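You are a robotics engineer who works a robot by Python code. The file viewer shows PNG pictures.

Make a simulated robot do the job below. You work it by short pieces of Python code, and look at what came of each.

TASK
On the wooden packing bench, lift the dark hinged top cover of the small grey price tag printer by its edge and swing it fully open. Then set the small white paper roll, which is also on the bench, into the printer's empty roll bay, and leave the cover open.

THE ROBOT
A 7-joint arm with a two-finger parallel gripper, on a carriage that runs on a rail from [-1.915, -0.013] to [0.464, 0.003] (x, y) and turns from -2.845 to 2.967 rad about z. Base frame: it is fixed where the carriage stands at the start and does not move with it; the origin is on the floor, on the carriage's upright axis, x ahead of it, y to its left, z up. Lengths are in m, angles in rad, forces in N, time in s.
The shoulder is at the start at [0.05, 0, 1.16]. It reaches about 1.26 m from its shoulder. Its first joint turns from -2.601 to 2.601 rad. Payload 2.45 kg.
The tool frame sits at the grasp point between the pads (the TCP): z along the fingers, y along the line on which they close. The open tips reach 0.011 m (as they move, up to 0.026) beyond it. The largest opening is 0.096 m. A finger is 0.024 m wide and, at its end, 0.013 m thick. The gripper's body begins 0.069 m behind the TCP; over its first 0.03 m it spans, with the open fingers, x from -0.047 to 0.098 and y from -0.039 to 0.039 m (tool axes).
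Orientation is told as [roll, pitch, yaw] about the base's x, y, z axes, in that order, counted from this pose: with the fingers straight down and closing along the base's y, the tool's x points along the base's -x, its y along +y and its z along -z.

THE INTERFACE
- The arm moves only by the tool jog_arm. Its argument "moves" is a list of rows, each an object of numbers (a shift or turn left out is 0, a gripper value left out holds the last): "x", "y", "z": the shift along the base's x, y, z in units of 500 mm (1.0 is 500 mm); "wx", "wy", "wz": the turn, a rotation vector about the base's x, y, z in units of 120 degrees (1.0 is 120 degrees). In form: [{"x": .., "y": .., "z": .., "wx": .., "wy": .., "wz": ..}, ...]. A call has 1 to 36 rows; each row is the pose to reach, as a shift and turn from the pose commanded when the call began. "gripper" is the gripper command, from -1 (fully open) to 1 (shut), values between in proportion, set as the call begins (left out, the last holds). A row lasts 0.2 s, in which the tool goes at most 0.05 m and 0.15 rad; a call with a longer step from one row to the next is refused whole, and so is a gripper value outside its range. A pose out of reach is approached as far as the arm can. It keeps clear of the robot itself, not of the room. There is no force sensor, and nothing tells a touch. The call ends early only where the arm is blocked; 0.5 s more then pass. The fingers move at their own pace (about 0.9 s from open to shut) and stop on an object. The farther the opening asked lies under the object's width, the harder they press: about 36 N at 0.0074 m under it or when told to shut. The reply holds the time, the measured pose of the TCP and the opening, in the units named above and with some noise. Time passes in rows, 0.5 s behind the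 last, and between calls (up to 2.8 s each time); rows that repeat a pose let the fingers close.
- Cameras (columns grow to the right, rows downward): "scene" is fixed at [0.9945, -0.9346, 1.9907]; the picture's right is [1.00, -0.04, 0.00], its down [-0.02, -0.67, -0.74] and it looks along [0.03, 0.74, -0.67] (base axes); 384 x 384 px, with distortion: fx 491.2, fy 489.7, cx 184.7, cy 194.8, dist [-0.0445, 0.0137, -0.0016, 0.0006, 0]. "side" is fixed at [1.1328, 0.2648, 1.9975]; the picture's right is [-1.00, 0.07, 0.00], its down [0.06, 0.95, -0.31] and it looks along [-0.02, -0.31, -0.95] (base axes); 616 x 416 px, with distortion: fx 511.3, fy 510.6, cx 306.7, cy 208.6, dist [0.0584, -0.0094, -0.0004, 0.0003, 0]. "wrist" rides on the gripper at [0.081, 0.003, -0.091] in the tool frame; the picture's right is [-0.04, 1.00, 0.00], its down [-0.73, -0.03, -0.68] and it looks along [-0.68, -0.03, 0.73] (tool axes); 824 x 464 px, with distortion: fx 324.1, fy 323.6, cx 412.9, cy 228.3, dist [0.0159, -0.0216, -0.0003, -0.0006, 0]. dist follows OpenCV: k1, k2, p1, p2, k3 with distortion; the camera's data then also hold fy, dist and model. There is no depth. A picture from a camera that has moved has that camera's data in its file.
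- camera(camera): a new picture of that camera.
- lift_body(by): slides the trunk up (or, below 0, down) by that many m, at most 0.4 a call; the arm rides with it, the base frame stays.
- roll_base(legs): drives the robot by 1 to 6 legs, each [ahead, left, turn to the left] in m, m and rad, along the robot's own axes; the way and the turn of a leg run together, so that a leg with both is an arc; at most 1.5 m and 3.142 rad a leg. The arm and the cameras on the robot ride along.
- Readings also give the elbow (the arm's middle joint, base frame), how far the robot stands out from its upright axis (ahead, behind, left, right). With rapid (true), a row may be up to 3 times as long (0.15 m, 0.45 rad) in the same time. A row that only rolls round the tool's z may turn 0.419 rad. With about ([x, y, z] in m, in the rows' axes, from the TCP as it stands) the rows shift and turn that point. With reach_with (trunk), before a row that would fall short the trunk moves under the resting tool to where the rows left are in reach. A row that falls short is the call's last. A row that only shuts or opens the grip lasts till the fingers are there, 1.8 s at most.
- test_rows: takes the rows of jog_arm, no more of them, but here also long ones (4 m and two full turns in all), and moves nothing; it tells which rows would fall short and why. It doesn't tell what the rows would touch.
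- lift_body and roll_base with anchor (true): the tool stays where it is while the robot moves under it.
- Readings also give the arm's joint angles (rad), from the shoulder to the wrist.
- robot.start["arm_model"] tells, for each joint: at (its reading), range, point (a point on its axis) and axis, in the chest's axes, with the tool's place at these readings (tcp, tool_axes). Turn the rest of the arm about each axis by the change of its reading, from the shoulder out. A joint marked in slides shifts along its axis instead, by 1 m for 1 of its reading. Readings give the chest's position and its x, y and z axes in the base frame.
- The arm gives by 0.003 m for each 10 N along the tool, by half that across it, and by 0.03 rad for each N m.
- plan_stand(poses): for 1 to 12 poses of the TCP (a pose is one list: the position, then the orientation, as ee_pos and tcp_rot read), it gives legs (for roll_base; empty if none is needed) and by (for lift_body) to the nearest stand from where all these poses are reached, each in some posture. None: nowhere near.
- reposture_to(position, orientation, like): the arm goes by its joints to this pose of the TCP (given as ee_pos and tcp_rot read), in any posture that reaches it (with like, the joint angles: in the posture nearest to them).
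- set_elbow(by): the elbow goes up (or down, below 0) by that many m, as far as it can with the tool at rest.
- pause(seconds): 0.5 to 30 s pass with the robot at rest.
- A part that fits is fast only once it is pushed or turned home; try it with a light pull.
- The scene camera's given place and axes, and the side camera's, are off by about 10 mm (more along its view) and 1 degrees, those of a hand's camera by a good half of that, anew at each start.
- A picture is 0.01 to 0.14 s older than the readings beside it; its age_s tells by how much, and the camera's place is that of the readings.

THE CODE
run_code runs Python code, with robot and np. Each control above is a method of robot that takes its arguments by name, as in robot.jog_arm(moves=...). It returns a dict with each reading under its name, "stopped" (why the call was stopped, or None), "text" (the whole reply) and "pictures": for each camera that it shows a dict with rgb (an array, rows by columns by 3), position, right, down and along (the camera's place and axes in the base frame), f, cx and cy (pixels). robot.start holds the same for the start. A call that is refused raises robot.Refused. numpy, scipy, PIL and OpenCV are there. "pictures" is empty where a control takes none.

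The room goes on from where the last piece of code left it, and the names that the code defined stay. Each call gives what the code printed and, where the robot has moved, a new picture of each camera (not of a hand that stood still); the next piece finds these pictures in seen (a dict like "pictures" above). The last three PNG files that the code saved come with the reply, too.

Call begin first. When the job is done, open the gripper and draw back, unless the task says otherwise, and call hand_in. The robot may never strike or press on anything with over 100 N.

Request:
begin()

```text
The code runs in /workdir/runs/start0.
time: 0.0
ee_pos: [0.7052, -0.1845, 1.2582]
tcp_rot: [0.0, 0.002, 0.0]
gripper_width: 0.0962
joint angles: [0.274, 2.004, 0.14, 0.15, 0.0, -2.004, -0.274]
elbow: [0.6195, -0.1593, 1.4338]
trunk travel left (down, up): [-0.665, 0.045]
robot x, y, heading: [-0.0014, 0.0004, -0.002]
stands out: [0.752, 2.126, 0.296, 0.254]
chest position: [-0.0006, 0.0002, 1.1609]
chest axes: [[1.0, 0.0, 0.0], [0.0, 1.0, 0.0], [0.0, 0.0, 1.0]]
at 0 s; pictures: scene, wrist, side
```

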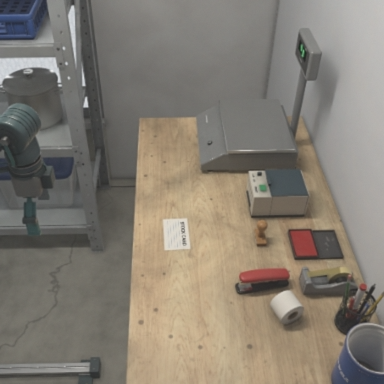

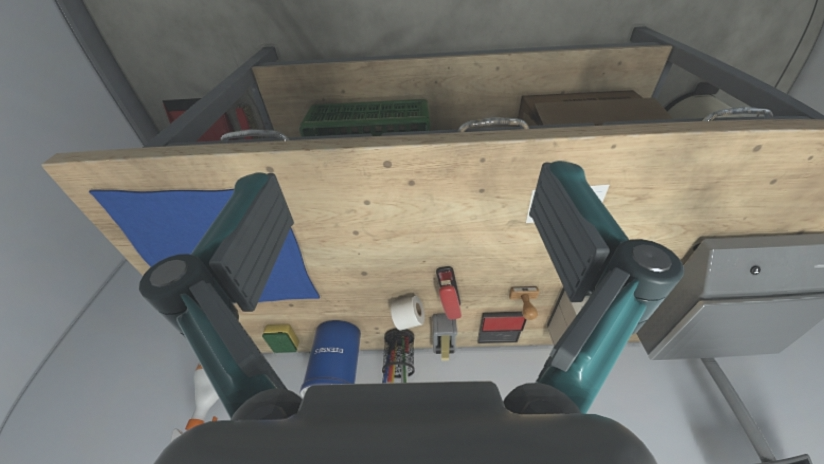

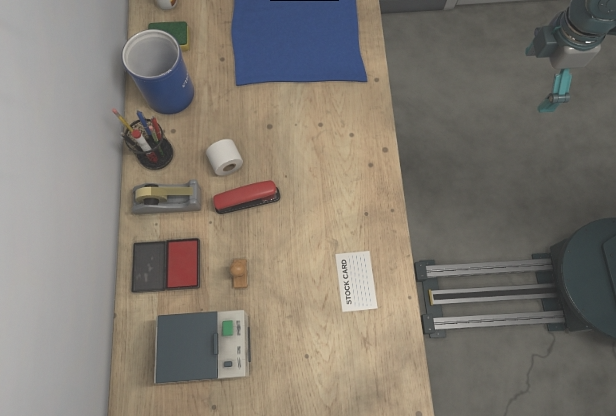

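```python
import numpy as np, cv2
from PIL import Image
s=robot.start
for k,v in s.items():
    if k=='pictures':
        for c,p in v.items():
            print(c,{a:(b if a!='rgb' else b.shape) for a,b in p.items()})
    else: print(k,v)
P=s['pictures']
def crop(p,x0,y0,x1,y1,sc,name):
    im=Image.fromarray(p['rgb'][y0:y1,x0:x1]).resize((int((x1-x0)*sc),int((y1-y0)*sc)),Image.BICUBIC); im.save(name)
crop(P['scene'],220,140,384,340,5,'a.png')
crop(P['side'],130,290,280,400,7,'b.png')
crop(P['side'],170,110,300,230,7,'c.png')
```

```text
stopped None
text time: 0.0
ee_pos: [0.7052, -0.1845, 1.2582]
tcp_rot: [0.0, 0.002, 0.0]
gripper_width: 0.0962
joint angles: [0.274, 2.004, 0.14, 0.15, 0.0, -2.004, -0.274]
elbow: [0.6195, -0.1593, 1.4338]
trunk travel left (down, up): [-0.665, 0.045]
robot x, y, heading: [-0.0014, 0.0004, -0.002]
stands out: [0.752, 2.126, 0.296, 0.254]
chest position: [-0.0006, 0.0002, 1.1609]
chest axes: [[1.0, 0.0, 0.0], [0.0, 1.0, 0.0], [0.0, 0.0, 1.0]]
time 0.0
ee_pos [0.7052, -0.1845, 1.2582]
tcp_rot [0.0, 0.002, 0.0]
gripper_width 0.0962
joint angles [0.274, 2.004, 0.14, 0.15, 0.0, -2.004, -0.274]
elbow [0.6195, -0.1593, 1.4338]
trunk travel left (down, up) [-0.665, 0.045]
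robot x, y, heading [-0.0014, 0.0004, -0.002]
stands out [0.752, 2.126, 0.296, 0.254]
chest position [-0.0006, 0.0002, 1.1609]
chest axes [[1.0, 0.0, 0.0], [0.0, 1.0, 0.0], [0.0, 0.0, 1.0]]
scene {'position': array([ 0.9945, -0.9346,  1.9907]), 'right': array([ 0.9994, -0.0357,  0.    ]), 'down': array([-0.0241, -0.6741, -0.7382]), 'along': array([ 0.0263,  0.7377, -0.6746]), 'f': 491.2, 'cx': 184.7, 'cy': 194.8, 'fy': 489.7, 'dist': array([-0.0445,  0.0137, -0.0016,  0.0006,  0.    ]), 'model': 'radial', 'age_s': 0.083, 'rgb': (384, 384, 3)}
wrist {'position': array([ 0.6245, -0.1806,  1.35  ]), 'right': array([3.990e-02, 9.992e-01, 8.000e-04]), 'down': array([ 0.7341, -0.0298,  0.6784]), 'along': array([ 0.6779, -0.0265, -0.7347]), 'f': 324.1, 'cx': 412.9, 'cy': 228.3, 'fy': 323.6, 'dist': array([ 0.0159, -0.0216, -0.0003, -0.0006,  0.    ]), 'model': 'radial', 'age_s': 0.071, 'rgb': (464, 824, 3)}
side {'position': array([1.1328, 0.2648, 1.9975]), 'right': array([-0.9979,  0.0652,  0.    ]), 'down': array([ 0.062 ,  0.9495, -0.3076]), 'along': array([-0.02  , -0.3069, -0.9515]), 'f': 511.3, 'cx': 306.7, 'cy': 208.6, 'fy': 510.6, 'dist': array([ 0.0584, -0.0094, -0.0004,  0.0003,  0.    ]), 'model': 'radial', 'age_s': 0.081, 'rgb': (416, 616, 3)}
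arm_model {'at': [0.27402, 2.00399, 0.14015, 0.14957, 0.0, -2.00381, -0.27402], 'range': [[-2.56563, 2.56563], [0.66323, 2.40855], [0.0, 0.29671], [0.0, 0.29671], [-2.86234, 2.86234], [-2.00713, 2.00713], [-3.00197, 3.00197]], 'point': [[0.05, 0.0, -0.13], [0.05, 0.0, 0.0], [0.4695, -0.1179, 0.2015], [0.6177, -0.1595, 0.2726], [0.6177, -0.1595, 0.2726], [0.705, -0.1841, 0.3146], [0.705, -0.1841, 0.2496]], 'axis': [[0.0, 0.0, -1.0], [-0.2706, -0.9627, 0.0], [0.8738, -0.2456, 0.4197], [0.8738, -0.2456, 0.4197], [0.8738, -0.2456, 0.4197], [-0.2706, -0.9627, 0.0001], [0.0, -0.0001, -1.0]], 'slides': [False, False, True, True, False, False, False], 'tcp': [0.705, -0.1841, 0.098], 'tool_axes': [[-1.0, 0.0, 0.0], [0.0, 1.0, -0.0001], [0.0, -0.0001, -1.0]]}
at 0 s; pictures: a.png, b.png, c.png
```

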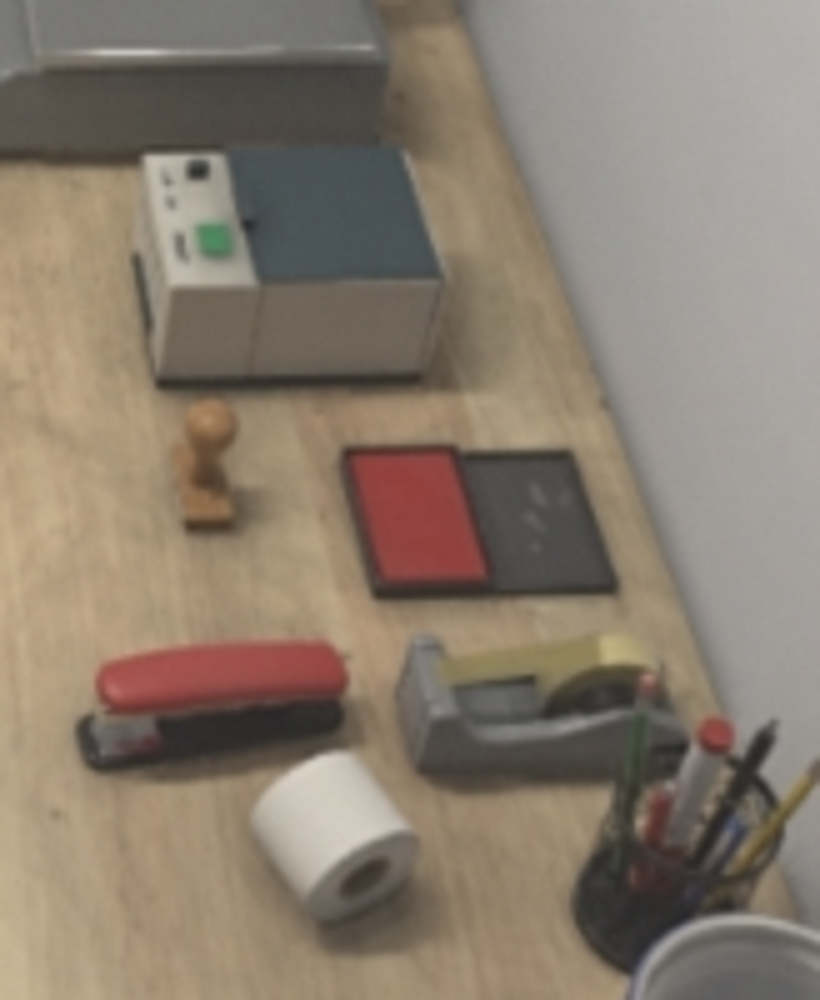

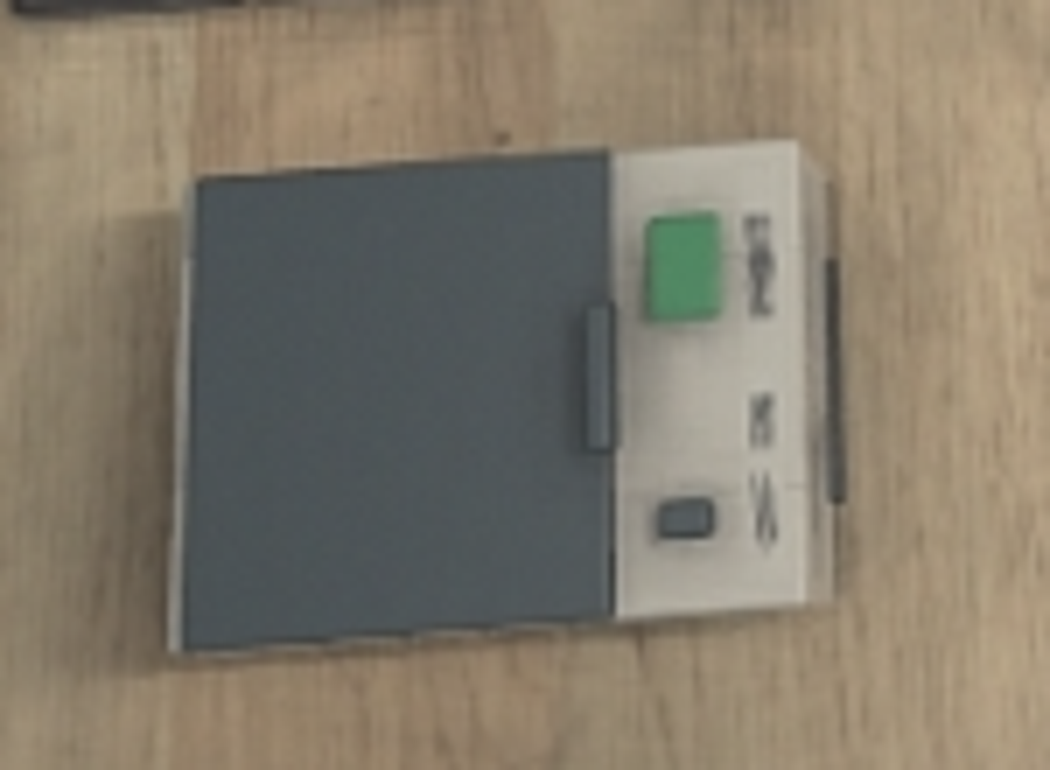

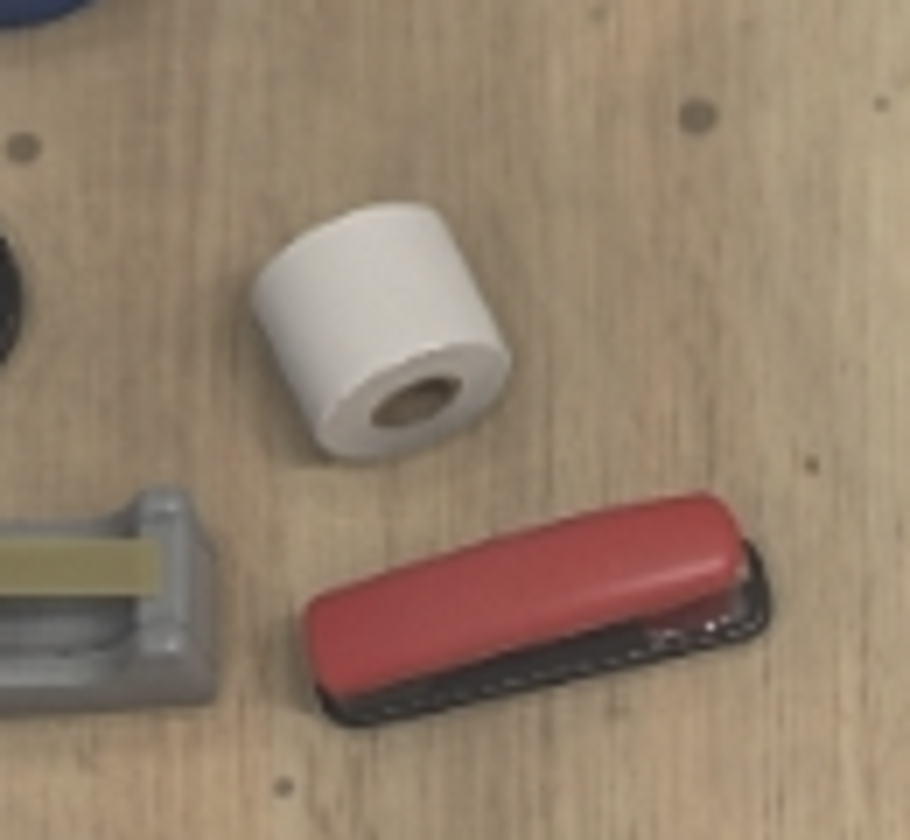

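```python
from scipy.spatial.transform import Rotation as Rot
def Kd(p):
    return np.array([[p['f'],0,p['cx']],[0,p.get('fy',p['f']),p['cy']],[0,0,1.]]), np.array(p['dist'],float)
def Rc(p): return np.array([p['right'],p['down'],p['along']]).T
def ray(p,uv):
    K,d=Kd(p); n=cv2.undistortPoints(np.array([[uv]],float),K,d)[0,0]
    v=Rc(p)@np.array([n[0],n[1],1]); return np.array(p['position']),v/np.linalg.norm(v)
def proj(p,X):
    K,d=Kd(p); X=np.atleast_2d(np.array(X,float)); Xc=(X-p['position'])@Rc(p)
    return cv2.projectPoints(Xc,np.zeros(3),np.zeros(3),K,d)[0][:,0]
def tri(*obs):
    A=np.zeros((3,3));b=np.zeros(3);rs=[ray(p,uv) for p,uv in obs]
    for o,v in rs:
        M=np.eye(3)-np.outer(v,v);A+=M;b+=M@o
    X=np.linalg.solve(A,b)
    return X,[round(float(np.linalg.norm(np.cross(X-o,v))),4) for o,v in rs]
def onz(p,uv,z):
    o,v=ray(p,uv); return o+v*(z-o[2])/v[2]
np.set_printoptions(precision=4,suppress=True)
sc,sd,wr=P['scene'],P['side'],P['wrist']
A=lambda u,v:(220+(u+.5)/5-.5,140+(v+.5)/5-.5)
B=lambda u,v:(130+(u+.5)/7-.5,290+(v+.5)/7-.5)
C=lambda u,v:(170+(u+.5)/7-.5,110+(v+.5)/7-.5)
for n,a,b in [('front -y top',(170,287),(797,141)),('front +y top',(142,155),(805,601)),('cov front -y',(257,281),(610,151)),('cov front +y',(228,151),(615,617)),('cov rear -y',(441,279),(196,181)),('cov rear +y',(403,149),(182,650)),('green',(214,238),(684,266)),('sw',(198,167),(686,517))]:
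    print(n,tri((sc,A(*a)),(sd,B(*b))))
print('roll',tri((sc,A(335,835)),(sd,C(382,332)),(wr,(406,312))))
print('card',tri((sc,(164,219)),(sd,(376,308))),tri((sc,(190,249)),(sd,(336,253))))
print('knot',tri((wr,(388,164)),(sd,(385,150))))
```

```text
front -y top (array([1.2434, 0.1389, 0.9934]), [0.0039, 0.0039])
front +y top (array([1.2428, 0.2591, 0.9969]), [0.0048, 0.0048])
cov front -y (array([1.2948, 0.1385, 0.997 ]), [0.0033, 0.0033])
cov front +y (array([1.2951, 0.2593, 0.9985]), [0.0022, 0.0022])
cov rear -y (array([1.4072, 0.1386, 0.9953]), [0.0038, 0.0038])
cov rear +y (array([1.4078, 0.2593, 0.9972]), [0.0025, 0.0025])
green (array([1.2736, 0.1713, 1.0032]), [0.0037, 0.0037])
sw (array([1.2734, 0.236 , 1.0054]), [0.0039, 0.0039])
roll (array([ 1.2846, -0.2165,  0.928 ]), [0.006, 0.0048, 0.007])
card (array([0.9735, 0.1423, 0.9047]), [0.005, 0.005]) (array([1.0482, 0.0182, 0.9024]), [0.0042, 0.0042])
knot (array([ 0.9131, -0.233 ,  0.875 ]), [0.0008, 0.0008])
at 0 s; pictures: none, as the robot has not moved
```

```python
R0=np.diag([-1.,1,-1])
def R_of(e): return Rot.from_euler('xyz',e).as_matrix()@R0
def e_of(R): return Rot.from_matrix(R@R0.T).as_euler('xyz')
last=robot.start
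def upd(r):
    global last
    last=r; return r
def show(r=None):
    r=r or last
    print('stopped',r['stopped'],'t',r['time'],'pos',r['ee_pos'],'rot',r['tcp_rot'],'w',r['gripper_width'],'q',r['joint angles'],'chest',r['chest position'])
def row(dp,rv):
    k=np.deg2rad(120)
    return dict(x=float(dp[0]/.5),y=float(dp[1]/.5),z=float(dp[2]/.5),wx=float(rv[0]/k),wy=float(rv[1]/k),wz=float(rv[2]/k))
def cur(): return np.array(last['ee_pos']),R_of(last['tcp_rot'])
def mkrows(way,step=.03,astep=.1):
    p0,Rr=cur(); pp,Rp=p0,Rr; rows=[]
    for p,R in way:
        p=np.array(p,float); R=Rp if R is None else R
        rv=Rot.from_matrix(R@Rp.T).as_rotvec()
        n=max(1,int(np.ceil(max(np.linalg.norm(p-pp)/step,np.linalg.norm(rv)/astep))))
        for i in range(1,n+1):
            Ri=Rot.from_rotvec(rv*i/n).as_matrix()@Rp
            rows.append(row(pp+(p-pp)*i/n-p0,Rot.from_matrix(Ri@Rr.T).as_rotvec()))
        pp,Rp=p,R
    return rows
def go(way,step=.03,astep=.1,g=None,hold=1):
    rows=mkrows(way,step,astep); rows+= [rows[-1]]*hold
    assert len(rows)<=36,len(rows)
    kw={} if g is None else dict(gripper=g)
    r=upd(robot.jog_arm(moves=rows,**kw)); show(); return r
def test(way,step=.05,astep=.15):
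    print(robot.test_rows(moves=mkrows(way,step,astep))['text'])
print(robot.plan_stand(poses=[[1.3,0.2,1.0,0,0,0],[1.42,0.2,1.1,0,0,0],[1.28,-0.22,0.93,0,0,0.4]])['text'])
r=upd(robot.roll_base(legs=[[0.40,0,0]])); print(r['text'])
```

```text
legs: [[0.4618, 0.0032, 0.0]]
by: 0.0
time: 2.8
ee_pos: [1.1029, -0.1833, 1.2577]
tcp_rot: [0.001, -0.001, -0.003]
gripper_width: 0.0962
joint angles: [0.274, 2.004, 0.14, 0.15, 0.0, -2.004, -0.274]
elbow: [1.0161, -0.1561, 1.4334]
trunk travel left (down, up): [-0.665, 0.045]
robot x, y, heading: [0.3979, 0.0065, -0.007]
stands out: [0.752, 2.525, 0.296, 0.253]
chest position: [0.3977, 0.004, 1.1611]
chest axes: [[1.0, -0.0034, 0.0], [0.0034, 1.0, -0.0002], [0.0, 0.0002, 1.0]]
at 3 s; pictures: scene, wrist, side
```

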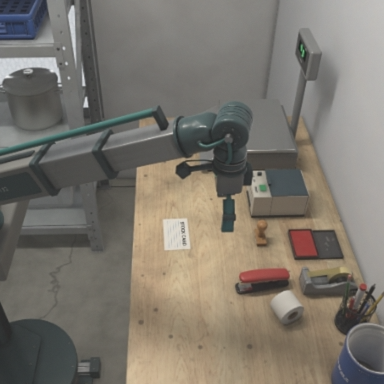

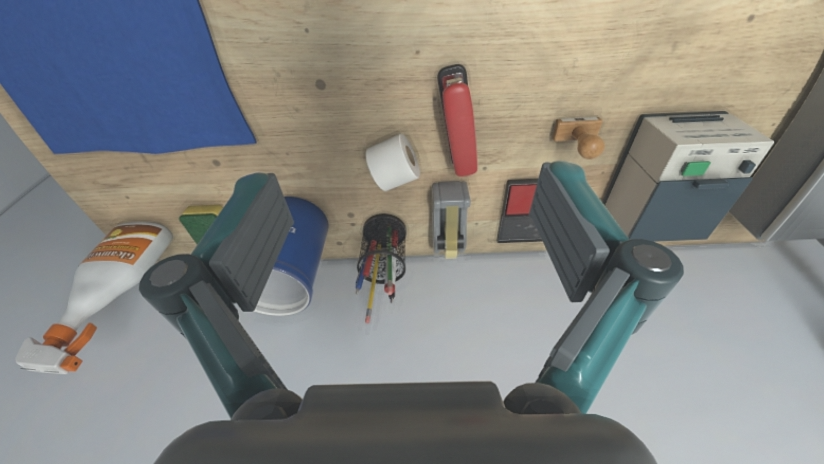

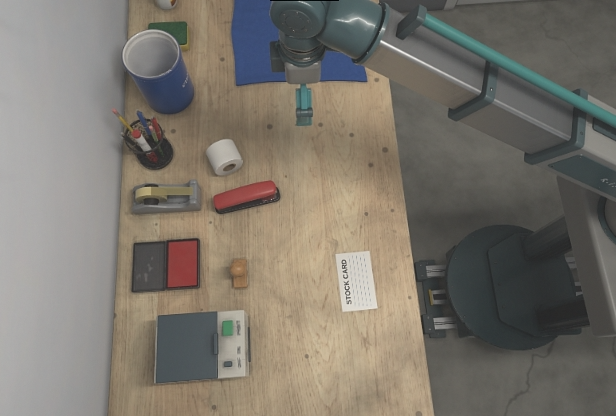

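```python
W=[seen['wrist']]
r=upd(robot.roll_base(legs=[[0.055,0,0]])); show()
go([([1.18,0.198,1.2],R_of([0,0,0])),([1.20,0.198,1.07],None)],step=.04)
W.append(robot.camera(camera='wrist')['pictures']['wrist'])
crop(W[-1],280,100,560,330,4,'a.png')
```

```text
stopped None t 4.0 pos [1.1591, -0.1844, 1.2578] rot [0.001, -0.001, -0.003] w 0.0962 q [0.274, 2.004, 0.14, 0.15, 0.0, -2.004, -0.274] chest [0.4548, 0.0037, 1.1597]
stopped None t 7.4 pos [1.1996, 0.1992, 1.071] rot [0.001, -0.001, -0.003] w 0.0962 q [-0.281, 1.745, 0.133, 0.141, 0.0, -1.745, 0.281] chest [0.4546, 0.0037, 1.1597]
at 7 s; pictures: scene, wrist, side, a.png
```

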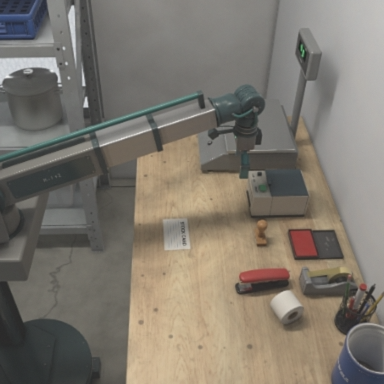

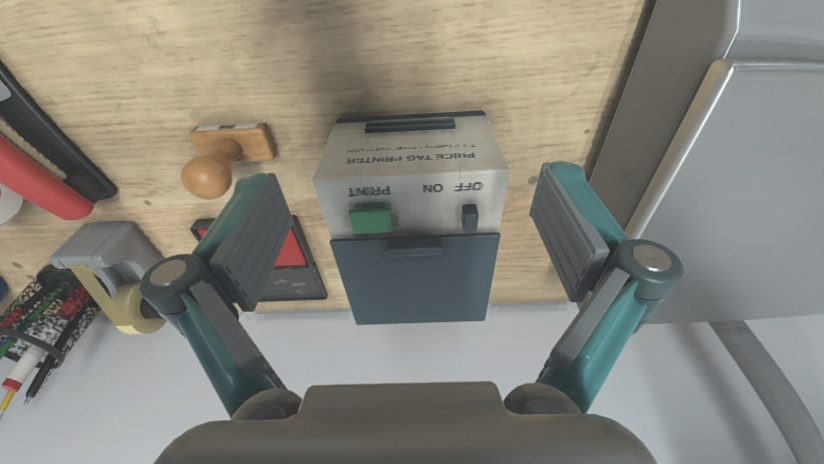

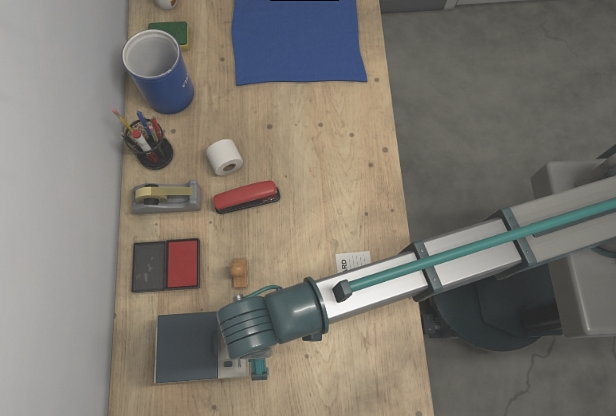

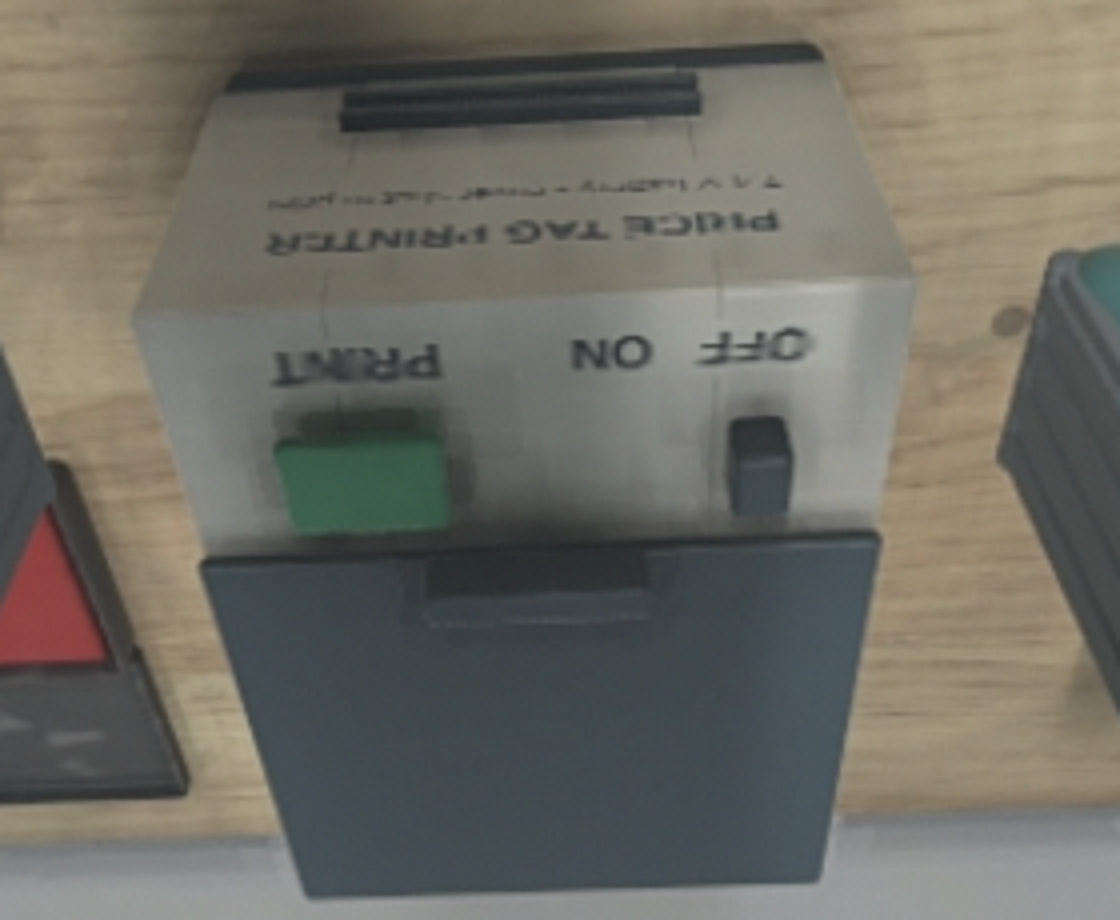

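```python
def wpic():
    robot.pause(seconds=.5)
    p=robot.camera(camera='wrist')['pictures']['wrist']; W.append(p); return p
go([([1.29,0.198,1.06],R_of([0,0,0]))])
p=wpic(); Image.fromarray(p['rgb']).save('a.png'); crop(p,280,40,560,300,4,'b.png')
go([([1.31,0.09,1.07],R_of([0,0,np.pi/2])),([1.32,0.08,1.03],None)],astep=.12)
p=wpic(); crop(p,260,120,600,380,3.5,'c.png')
```

```text
stopped None t 8.7 pos [1.2913, 0.1973, 1.0593] rot [-0.001, 0.002, 0.005] w 0.0962 q [-0.246, 1.712, 0.176, 0.183, 0.002, -1.716, 0.237] chest [0.4546, 0.0038, 1.1597]
stopped None t 12.9 pos [1.3196, 0.0805, 1.0314] rot [0.0, 0.002, 1.567] w 0.0962 q [-0.099, 1.677, 0.178, 0.185, -0.002, -1.676, -1.47] chest [0.4545, 0.0038, 1.1597]
at 13 s; pictures: scene, wrist, side, a.png, b.png, c.png
```

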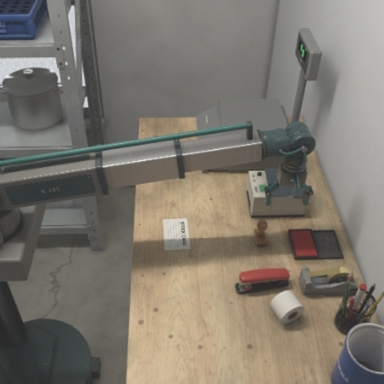

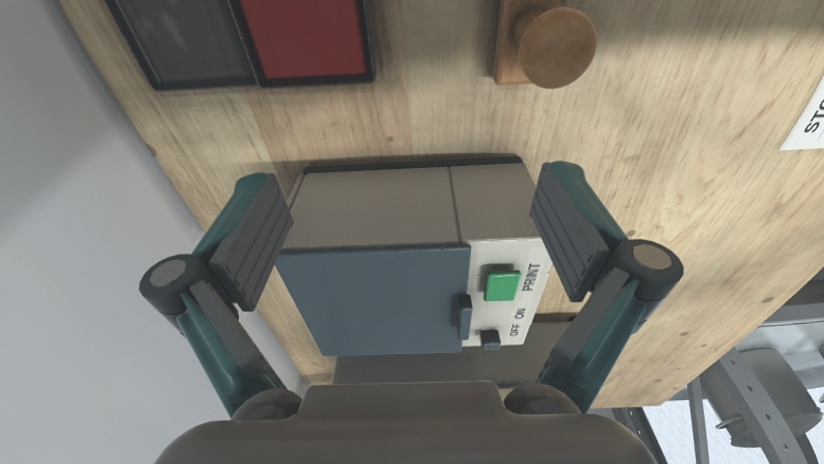

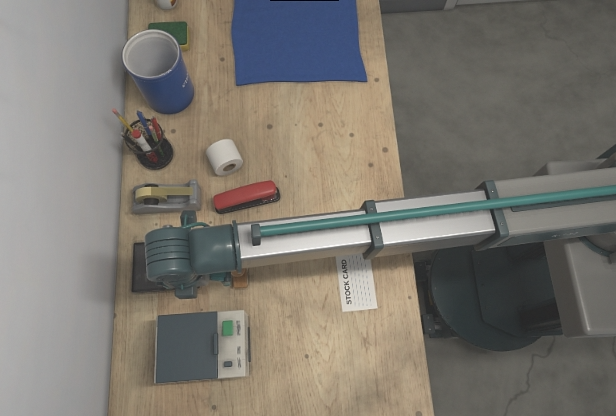

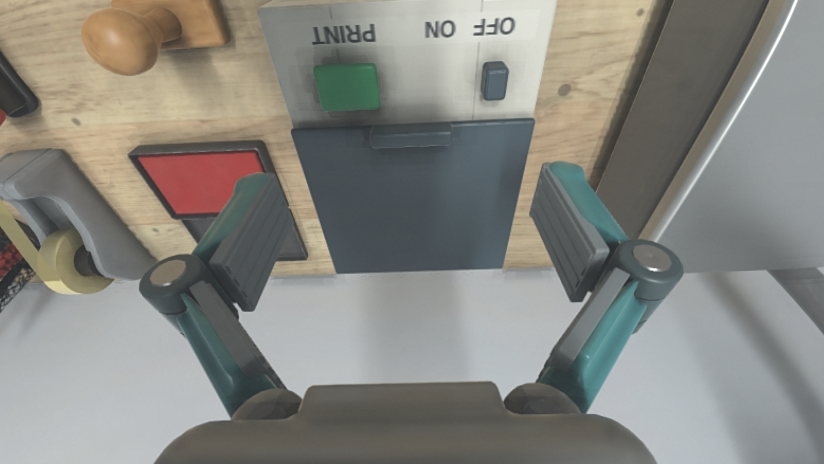

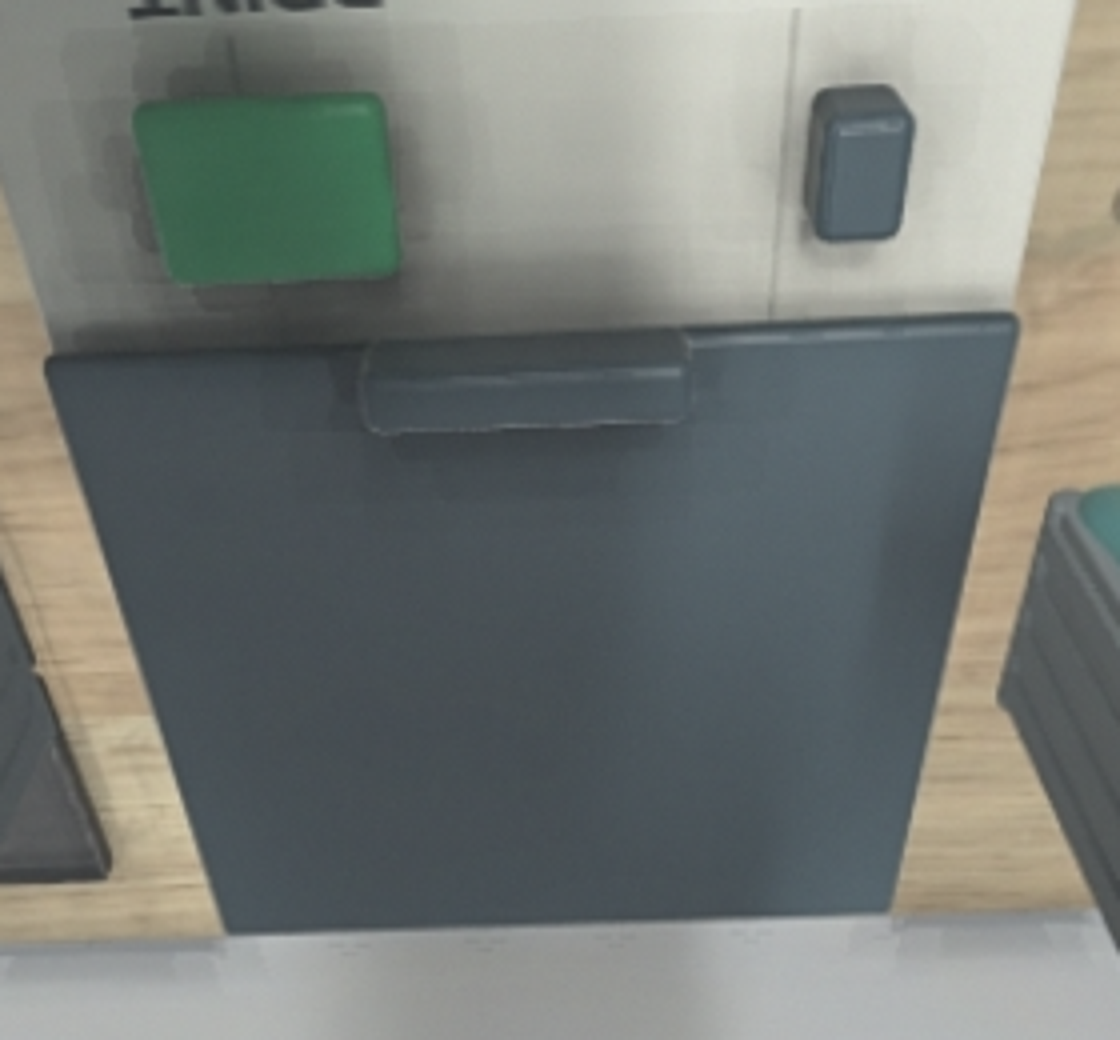

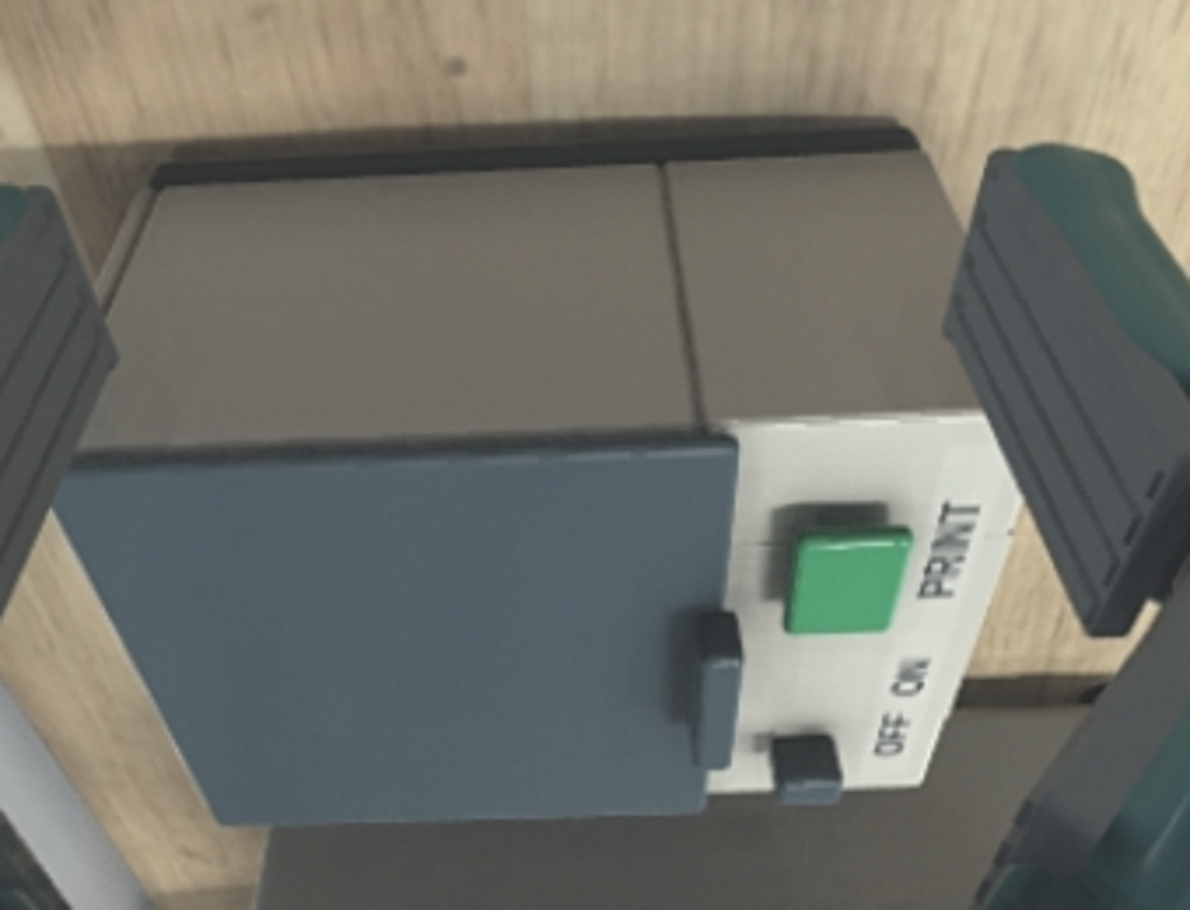

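```python
go([([1.32,0.10,1.10],None),([1.26,0.13,1.10],R_of([0,0,np.pi/4]))],astep=.12)
p=wpic(); Image.fromarray(p['rgb']).save('a.png')
go([([1.26,0.27,1.10],R_of([0,0,-np.pi/4]))],astep=.12)
p=wpic(); Image.fromarray(p['rgb']).save('b.png')
go([([1.32,0.27,1.08],R_of([0,0,-np.pi/2]))],astep=.12)
p=wpic(); crop(p,260,120,600,380,3.5,'c.png')
```

```text
stopped None t 16.0 pos [1.2591, 0.1271, 1.0979] rot [-0.008, -0.002, 0.791] w 0.0962 q [-0.169, 1.77, 0.155, 0.162, -0.003, -1.765, -0.625] chest [0.4546, 0.0037, 1.1597]
stopped None t 19.8 pos [1.2608, 0.2713, 1.1007] rot [0.008, -0.007, -0.787] w 0.0962 q [-0.347, 1.765, 0.175, 0.182, -0.002, -1.756, 1.131] chest [0.4546, 0.0037, 1.1597]
stopped None t 22.2 pos [1.3191, 0.2709, 1.0808] rot [0.001, 0.008, -1.572] w 0.0962 q [-0.319, 1.73, 0.201, 0.208, 0.007, -1.728, 1.888] chest [0.4546, 0.0038, 1.1597]
at 23 s; pictures: scene, wrist, side, a.png, b.png, c.png
```

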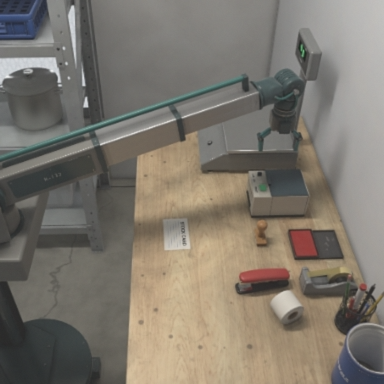

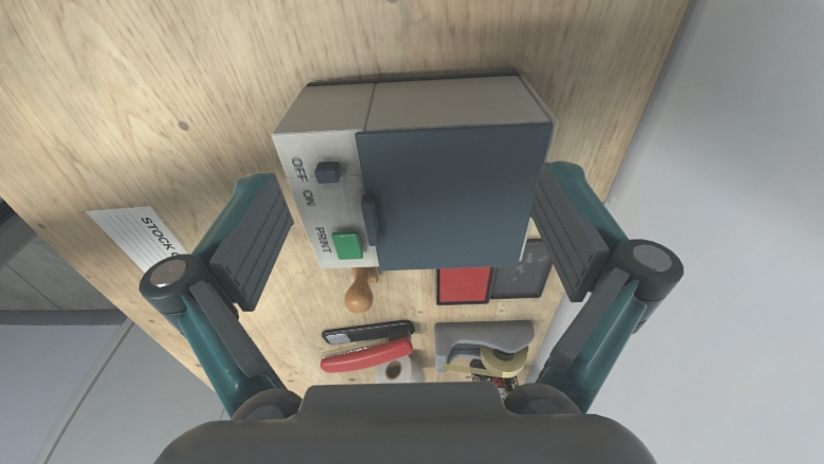

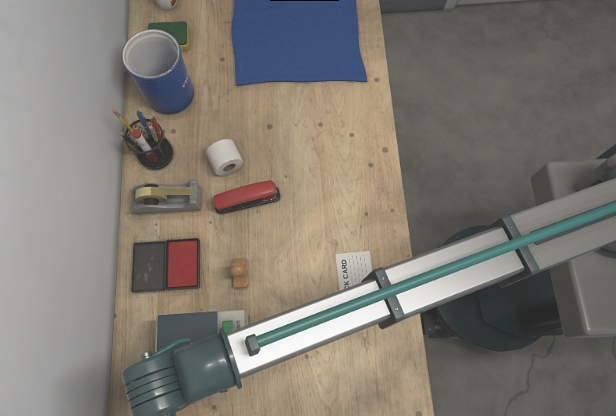

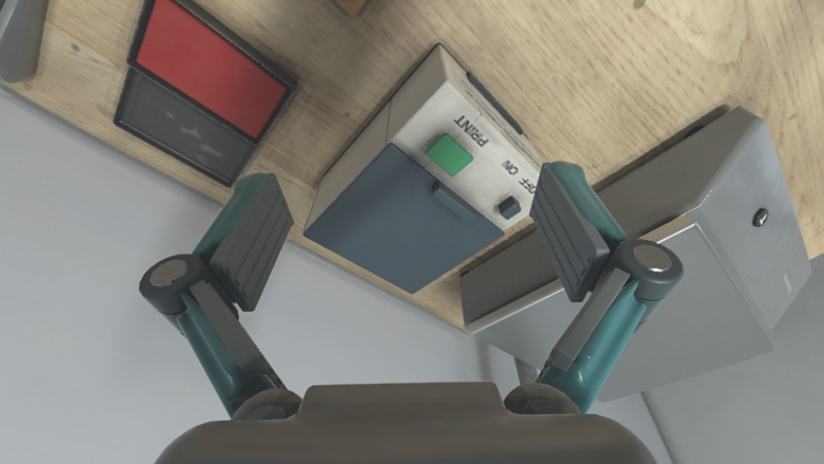

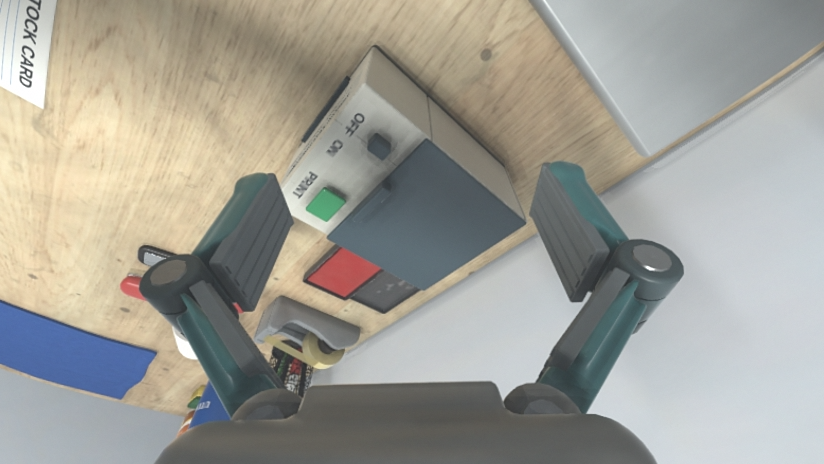

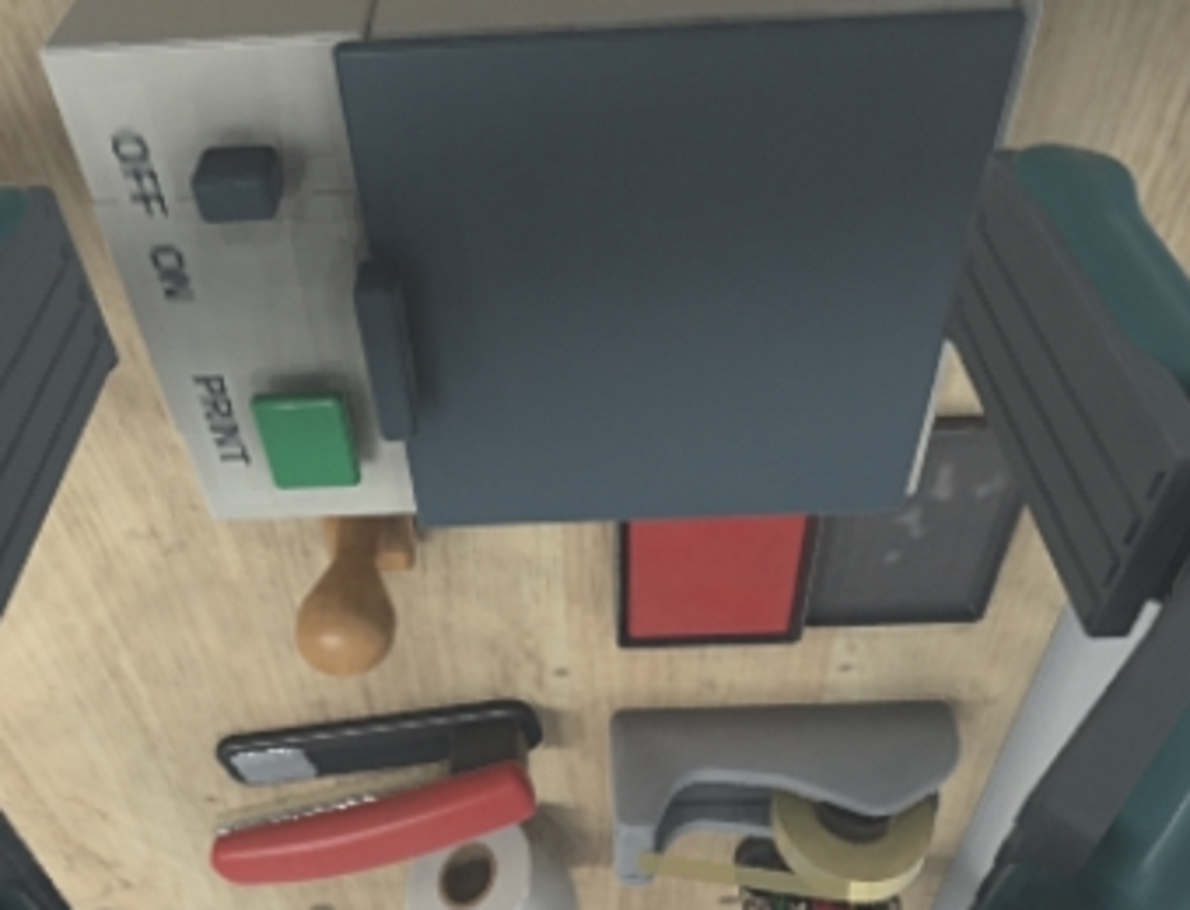

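```python
from scipy.optimize import least_squares
def cc(x0,y0,s): return lambda u,v:(x0+(u+.5)/s-.5,y0+(v+.5)/s-.5)
c1,c2,c3=cc(280,100,4),cc(280,40,4),cc(260,120,3.5)
I=lambda u,v:(u,v)
obs={
'cFm':{1:c1(202,567),2:c2(45,362),3:c3(738,445),4:(390,144),5:(327,236),6:c3(421,527),0:(659,181)},
'cFp':{1:c1(880,540),2:c2(1020,320),3:c3(705,812),4:(504,234),5:(427,140),6:c3(335,48),0:(752,178)},
'cRm':{1:c1(305,897),2:c2(226,934),4:(303,235),5:(424,291),6:c3(905,508)},
'cRp':{1:c1(820,882),2:c2(890,914),3:c3(218,826),4:(411,294),5:(526,222),6:c3(1025,14),0:(707,239)},
'tFm':{1:c1(427,597),2:c2(362,383),3:c3(743,657),6:c3(383,440)},
'tFp':{1:c1(650,588),2:c2(688,368),3:c3(728,768),6:c3(355,296)},
'tRm':{1:c1(432,626),2:c2(370,434),3:c3(705,657),6:c3(412,439)},
'tRp':{1:c1(647,618),2:c2(686,421),3:c3(698,770),6:c3(392,294)},
'gFm':{1:c1(276,443),2:c2(134,106),3:c3(912,528),6:c3(276,489)},
'gFp':{1:c1(443,433),2:c2(385,94),3:c3(888,632),6:c3(251,398)},
'gRm':{1:c1(296,533),2:c2(172,285),3:c3(798,533),6:c3(360,486)},
'gRp':{1:c1(450,527),2:c2(400,275),3:c3(784,633),6:c3(341,397)},
'bFm':{1:c1(135,317),2:(258,8),4:(447,81),6:c3(215,519),0:(676,144)},
'bFp':{1:c1(914,275),3:c3(921,785),5:(364,82),6:c3(43,50),0:(774,141)},
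'knot1':{1:c1(1010,321),2:(564.5,90),5:(486,55)},
'knot2':{3:c3(458,67),6:c3(560,672)},
'inkA':{2:(129,154),3:(375,80),4:(298,82),6:c3(620,647)},
}
names=list(obs)
def corr(p,d):
    q=dict(p); R=Rc(p); Rn=R@Rot.from_rotvec(d[3:6]).as_matrix()
    q['position']=np.array(p['position'])+R@d[:3]; q['right'],q['down'],q['along']=Rn.T
    return q
X0=np.array([tri(*[(W[i],uv) for i,uv in obs[n].items()])[0] for n in names])
nv=7
def res(x):
    d=x[:6]; e=x[6:6+6*nv].reshape(nv,6); X=x[6+6*nv:].reshape(-1,3)
    Q=[corr(corr(W[i],d),e[i]) for i in range(nv)]
    r=[(proj(Q[i],X[k])[0]-uv)/0.8 for k,n in enumerate(names) for i,uv in obs[n].items()]
    return np.concatenate(r+[d[:3]/.005,d[3:]/.01,(e[:,:3]/.0006).ravel(),(e[:,3:]/.002).ravel()])
f=least_squares(res,np.r_[np.zeros(6+6*nv),X0.ravel()],loss='soft_l1',x_scale=.001)
dW=f.x[:6]; print(dW, np.sqrt(np.mean(f.fun**2)))
print('sd',np.sqrt(np.diag(np.linalg.inv(f.jac.T@f.jac)))[:6])
XX=dict(zip(names,f.x[6+6*nv:].reshape(-1,3)))
for k,n in enumerate(names): print(n,XX[n],X0[k])
```

```text
[ 0.0021  0.004   0.0036  0.0019 -0.0008  0.0061] 6.815291058975039
sd [0.001  0.0048 0.0052 0.0032 0.0034 0.0035]
cFm [1.2886 0.1376 0.9937] [1.2864 0.1356 0.9899]
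cFp [1.2882 0.2607 0.9939] [1.2857 0.2616 0.9897]
cRm [1.4037 0.1375 0.9928] [1.4053 0.1346 0.9881]
cRp [1.4023 0.2613 0.9935] [1.4026 0.2628 0.9894]
tFm [1.2865 0.1797 1.006 ] [1.2849 0.1786 1.0025]
tFp [1.2865 0.2183 1.0061] [1.2847 0.2182 1.0026]
tRm [1.2932 0.1797 1.0061] [1.2917 0.1787 1.0026]
tRp [1.2931 0.2182 1.0064] [1.2915 0.2181 1.0029]
gFm [1.2581 0.1571 0.9966] [1.2556 0.1553 0.9933]
gFp [1.2578 0.185  0.9972] [1.2553 0.184  0.9936]
gRm [1.2776 0.157  0.9973] [1.2757 0.1552 0.9937]
gRp [1.2774 0.1845 0.9978] [1.2755 0.1835 0.9941]
bFm [1.2372 0.1374 0.9885] [1.2333 0.1348 0.9854]
bFp [1.2365 0.2604 0.9886] [1.2326 0.2616 0.985 ]
knot1 [1.3103 0.3148 0.8963] [1.3071 0.3158 0.8905]
knot2 [1.327  0.0706 0.9915] [1.3245 0.0679 0.9881]
inkA [1.3245 0.0531 0.9704] [1.3204 0.0495 0.9716]
at 23 s; pictures: none, as the robot has not moved
```

```python
del obs['knot2']
obs['inkA']={2:(263,141),3:(375,80),4:(298,82)}
obs['inkB']={2:(129,154),6:c3(620,647),5:(303,278)}
names=list(obs)
X0=np.array([tri(*[(W[i],uv) for i,uv in obs[n].items()])[0] for n in names])
f=least_squares(res,np.r_[np.zeros(6+6*nv),X0.ravel()],loss='soft_l1',x_scale=.001)
dW=f.x[:6]; print(dW, np.sqrt(np.mean(f.fun**2)))
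print('sd',np.sqrt(np.diag(np.linalg.inv(f.jac.T@f.jac)))[:6])
XX=dict(zip(names,f.x[6+6*nv:].reshape(-1,3)))
j=0
for k,n in enumerate(names):
    m=len(obs[n]); print(n,XX[n],np.round(np.linalg.norm(f.fun[j:j+2*m].reshape(-1,2),axis=1)*.8,1)); j+=2*m
# pad corners in the tool frame
pw=corr(W[6],dW); p0,Rr=cur()
for uv in [(274,174),(293,222),(253,311),(544,164),(530,214),(572,301)]:
    o,v=ray(pw,uv); o=Rr.T@(o-p0); v=Rr.T@v
    s_=np.sign(v[1]); print(uv,o+v*(s_*.0481-o[1])/v[1])
print(o)
```

```text
[ 0.0016  0.0035  0.003  -0.0005  0.0011  0.0063] 0.6491104369232605
sd [0.0009 0.0045 0.0048 0.0031 0.0035 0.0034]
cFm [1.2885 0.1375 0.9938] [0.3 0.1 0.1 0.7 1.  0.2 0.7]
cFp [1.288  0.2608 0.9941] [0.2 0.6 0.4 0.5 1.3 0.4 0.2]
cRm [1.4037 0.1376 0.9933] [0.6 0.3 1.1 1.4 0.7]
cRp [1.4023 0.2615 0.9939] [0.1 0.1 1.4 0.8 0.6 0.4 1. ]
tFm [1.2864 0.1796 1.0061] [0.3 0.7 0.2 0.5]
tFp [1.2863 0.2183 1.0063] [0.6 0.1 0.4 0.3]
tRm [1.2932 0.1796 1.0062] [0.5 0.5 0.7 1.4]
tRp [1.293  0.2182 1.0066] [0.3 0.1 0.5 0.3]
gFm [1.2579 0.157  0.9967] [0.2 0.4 0.5 1.2]
gFp [1.2576 0.185  0.9973] [1.  0.1 1.  0.7]
gRm [1.2775 0.1569 0.9974] [0.5 0.4 1.  0.8]
gRp [1.2772 0.1844 0.9978] [0.4 0.1 0.1 0.4]
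bFm [1.2369 0.1374 0.9888] [0.6 0.6 0.2 0.7 0.6]
bFp [1.2362 0.2604 0.9889] [0.5 0.5 0.3 1.3 0.7]
knot1 [1.3101 0.3149 0.8971] [0.4 0.2 0.4]
inkA [1.3412 0.073  0.9009] [0.7 2.5 2.7]
inkB [ 1.342  -0.0362  0.911 ] [0.4 0.3 1.8]
(274, 174) [ 0.011  -0.0481  0.0115]
(293, 222) [-0.0129 -0.0481  0.0114]
(253, 311) [-0.0106 -0.0481 -0.0332]
(544, 164) [0.0149 0.0481 0.005 ]
(530, 214) [-0.0079  0.0481  0.0055]
(572, 301) [-0.0045  0.0481 -0.0368]
[ 0.076   0.0057 -0.0904]
at 23 s; pictures: none, as the robot has not moved
```

```python
for i,uv in [(2,(520,267)),(2,(320,275)),(6,(688,5)),(6,(630,165)),(3,(70,20)),(3,(195,215)),(1,(520,305))]:
    print(i,uv,onz(corr(W[i],dW),uv,0.897))
go([([1.25,0.22,1.12],R_of([0,0,-np.pi/4])),([1.20,0.199,1.10],R_of([0,0,0]))],astep=.12)
def gval(w): return float(np.clip(1-2*w/0.096,-1,1))
def grip(w,n=1):
    r=upd(robot.jog_arm(moves=[dict(x=0)]*n,gripper=gval(w))); show(); return r
FP={}
ims=[]
for w in [0.096,0.056,0.040,0.0]:
    grip(w,3); p=wpic(); FP[w]=(p,last['gripper_width'])
    if w in (0.056,0.040): ims.append(np.array(Image.fromarray(p['rgb'][120:320,290:530]).resize((1200,1000),Image.BICUBIC)))
    if w==0: ims.append(np.array(Image.fromarray(p['rgb'][120:320,290:530]).resize((1200,1000),Image.BICUBIC)))
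for im,n in zip(ims,'abc'): Image.fromarray(im).save(n+'.png')
```

```text
2 (520, 267) [1.5167 0.3208 0.897 ]
2 (320, 275) [1.5209 0.0789 0.897 ]
6 (688, 5) [1.5207 0.3008 0.897 ]
6 (630, 165) [1.5308 0.1679 0.897 ]
3 (70, 20) [1.5229 0.0298 0.897 ]
3 (195, 215) [1.5215 0.185  0.897 ]
1 (520, 305) [1.5243 0.3398 0.897 ]
stopped None t 26.0 pos [1.2005, 0.1988, 1.0975] rot [0.001, -0.001, 0.001] w 0.0962 q [-0.279, 1.782, 0.136, 0.143, 0.0, -1.78, 0.276] chest [0.4546, 0.0038, 1.1597]
stopped None t 26.7 pos [1.2009, 0.1987, 1.0977] rot [0.001, -0.001, -0.001] w 0.0962 q [-0.279, 1.782, 0.136, 0.143, 0.0, -1.78, 0.278] chest [0.4546, 0.0038, 1.1597]
stopped None t 28.4 pos [1.2009, 0.1987, 1.0977] rot [0.001, -0.001, -0.001] w 0.0562 q [-0.279, 1.782, 0.136, 0.143, 0.0, -1.78, 0.278] chest [0.4546, 0.0038, 1.1597]
stopped None t 30.1 pos [1.2009, 0.1987, 1.0977] rot [0.001, -0.001, -0.001] w 0.0401 q [-0.279, 1.782, 0.136, 0.143, 0.0, -1.78, 0.278] chest [0.4546, 0.0038, 1.1597]
stopped None t 31.8 pos [1.2009, 0.1987, 1.0977] rot [0.001, -0.001, -0.001] w 0.0 q [-0.279, 1.782, 0.136, 0.143, 0.0, -1.78, 0.278] chest [0.4546, 0.0038, 1.1597]
at 32 s; pictures: scene, wrist, side, a.png, b.png, c.png
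```

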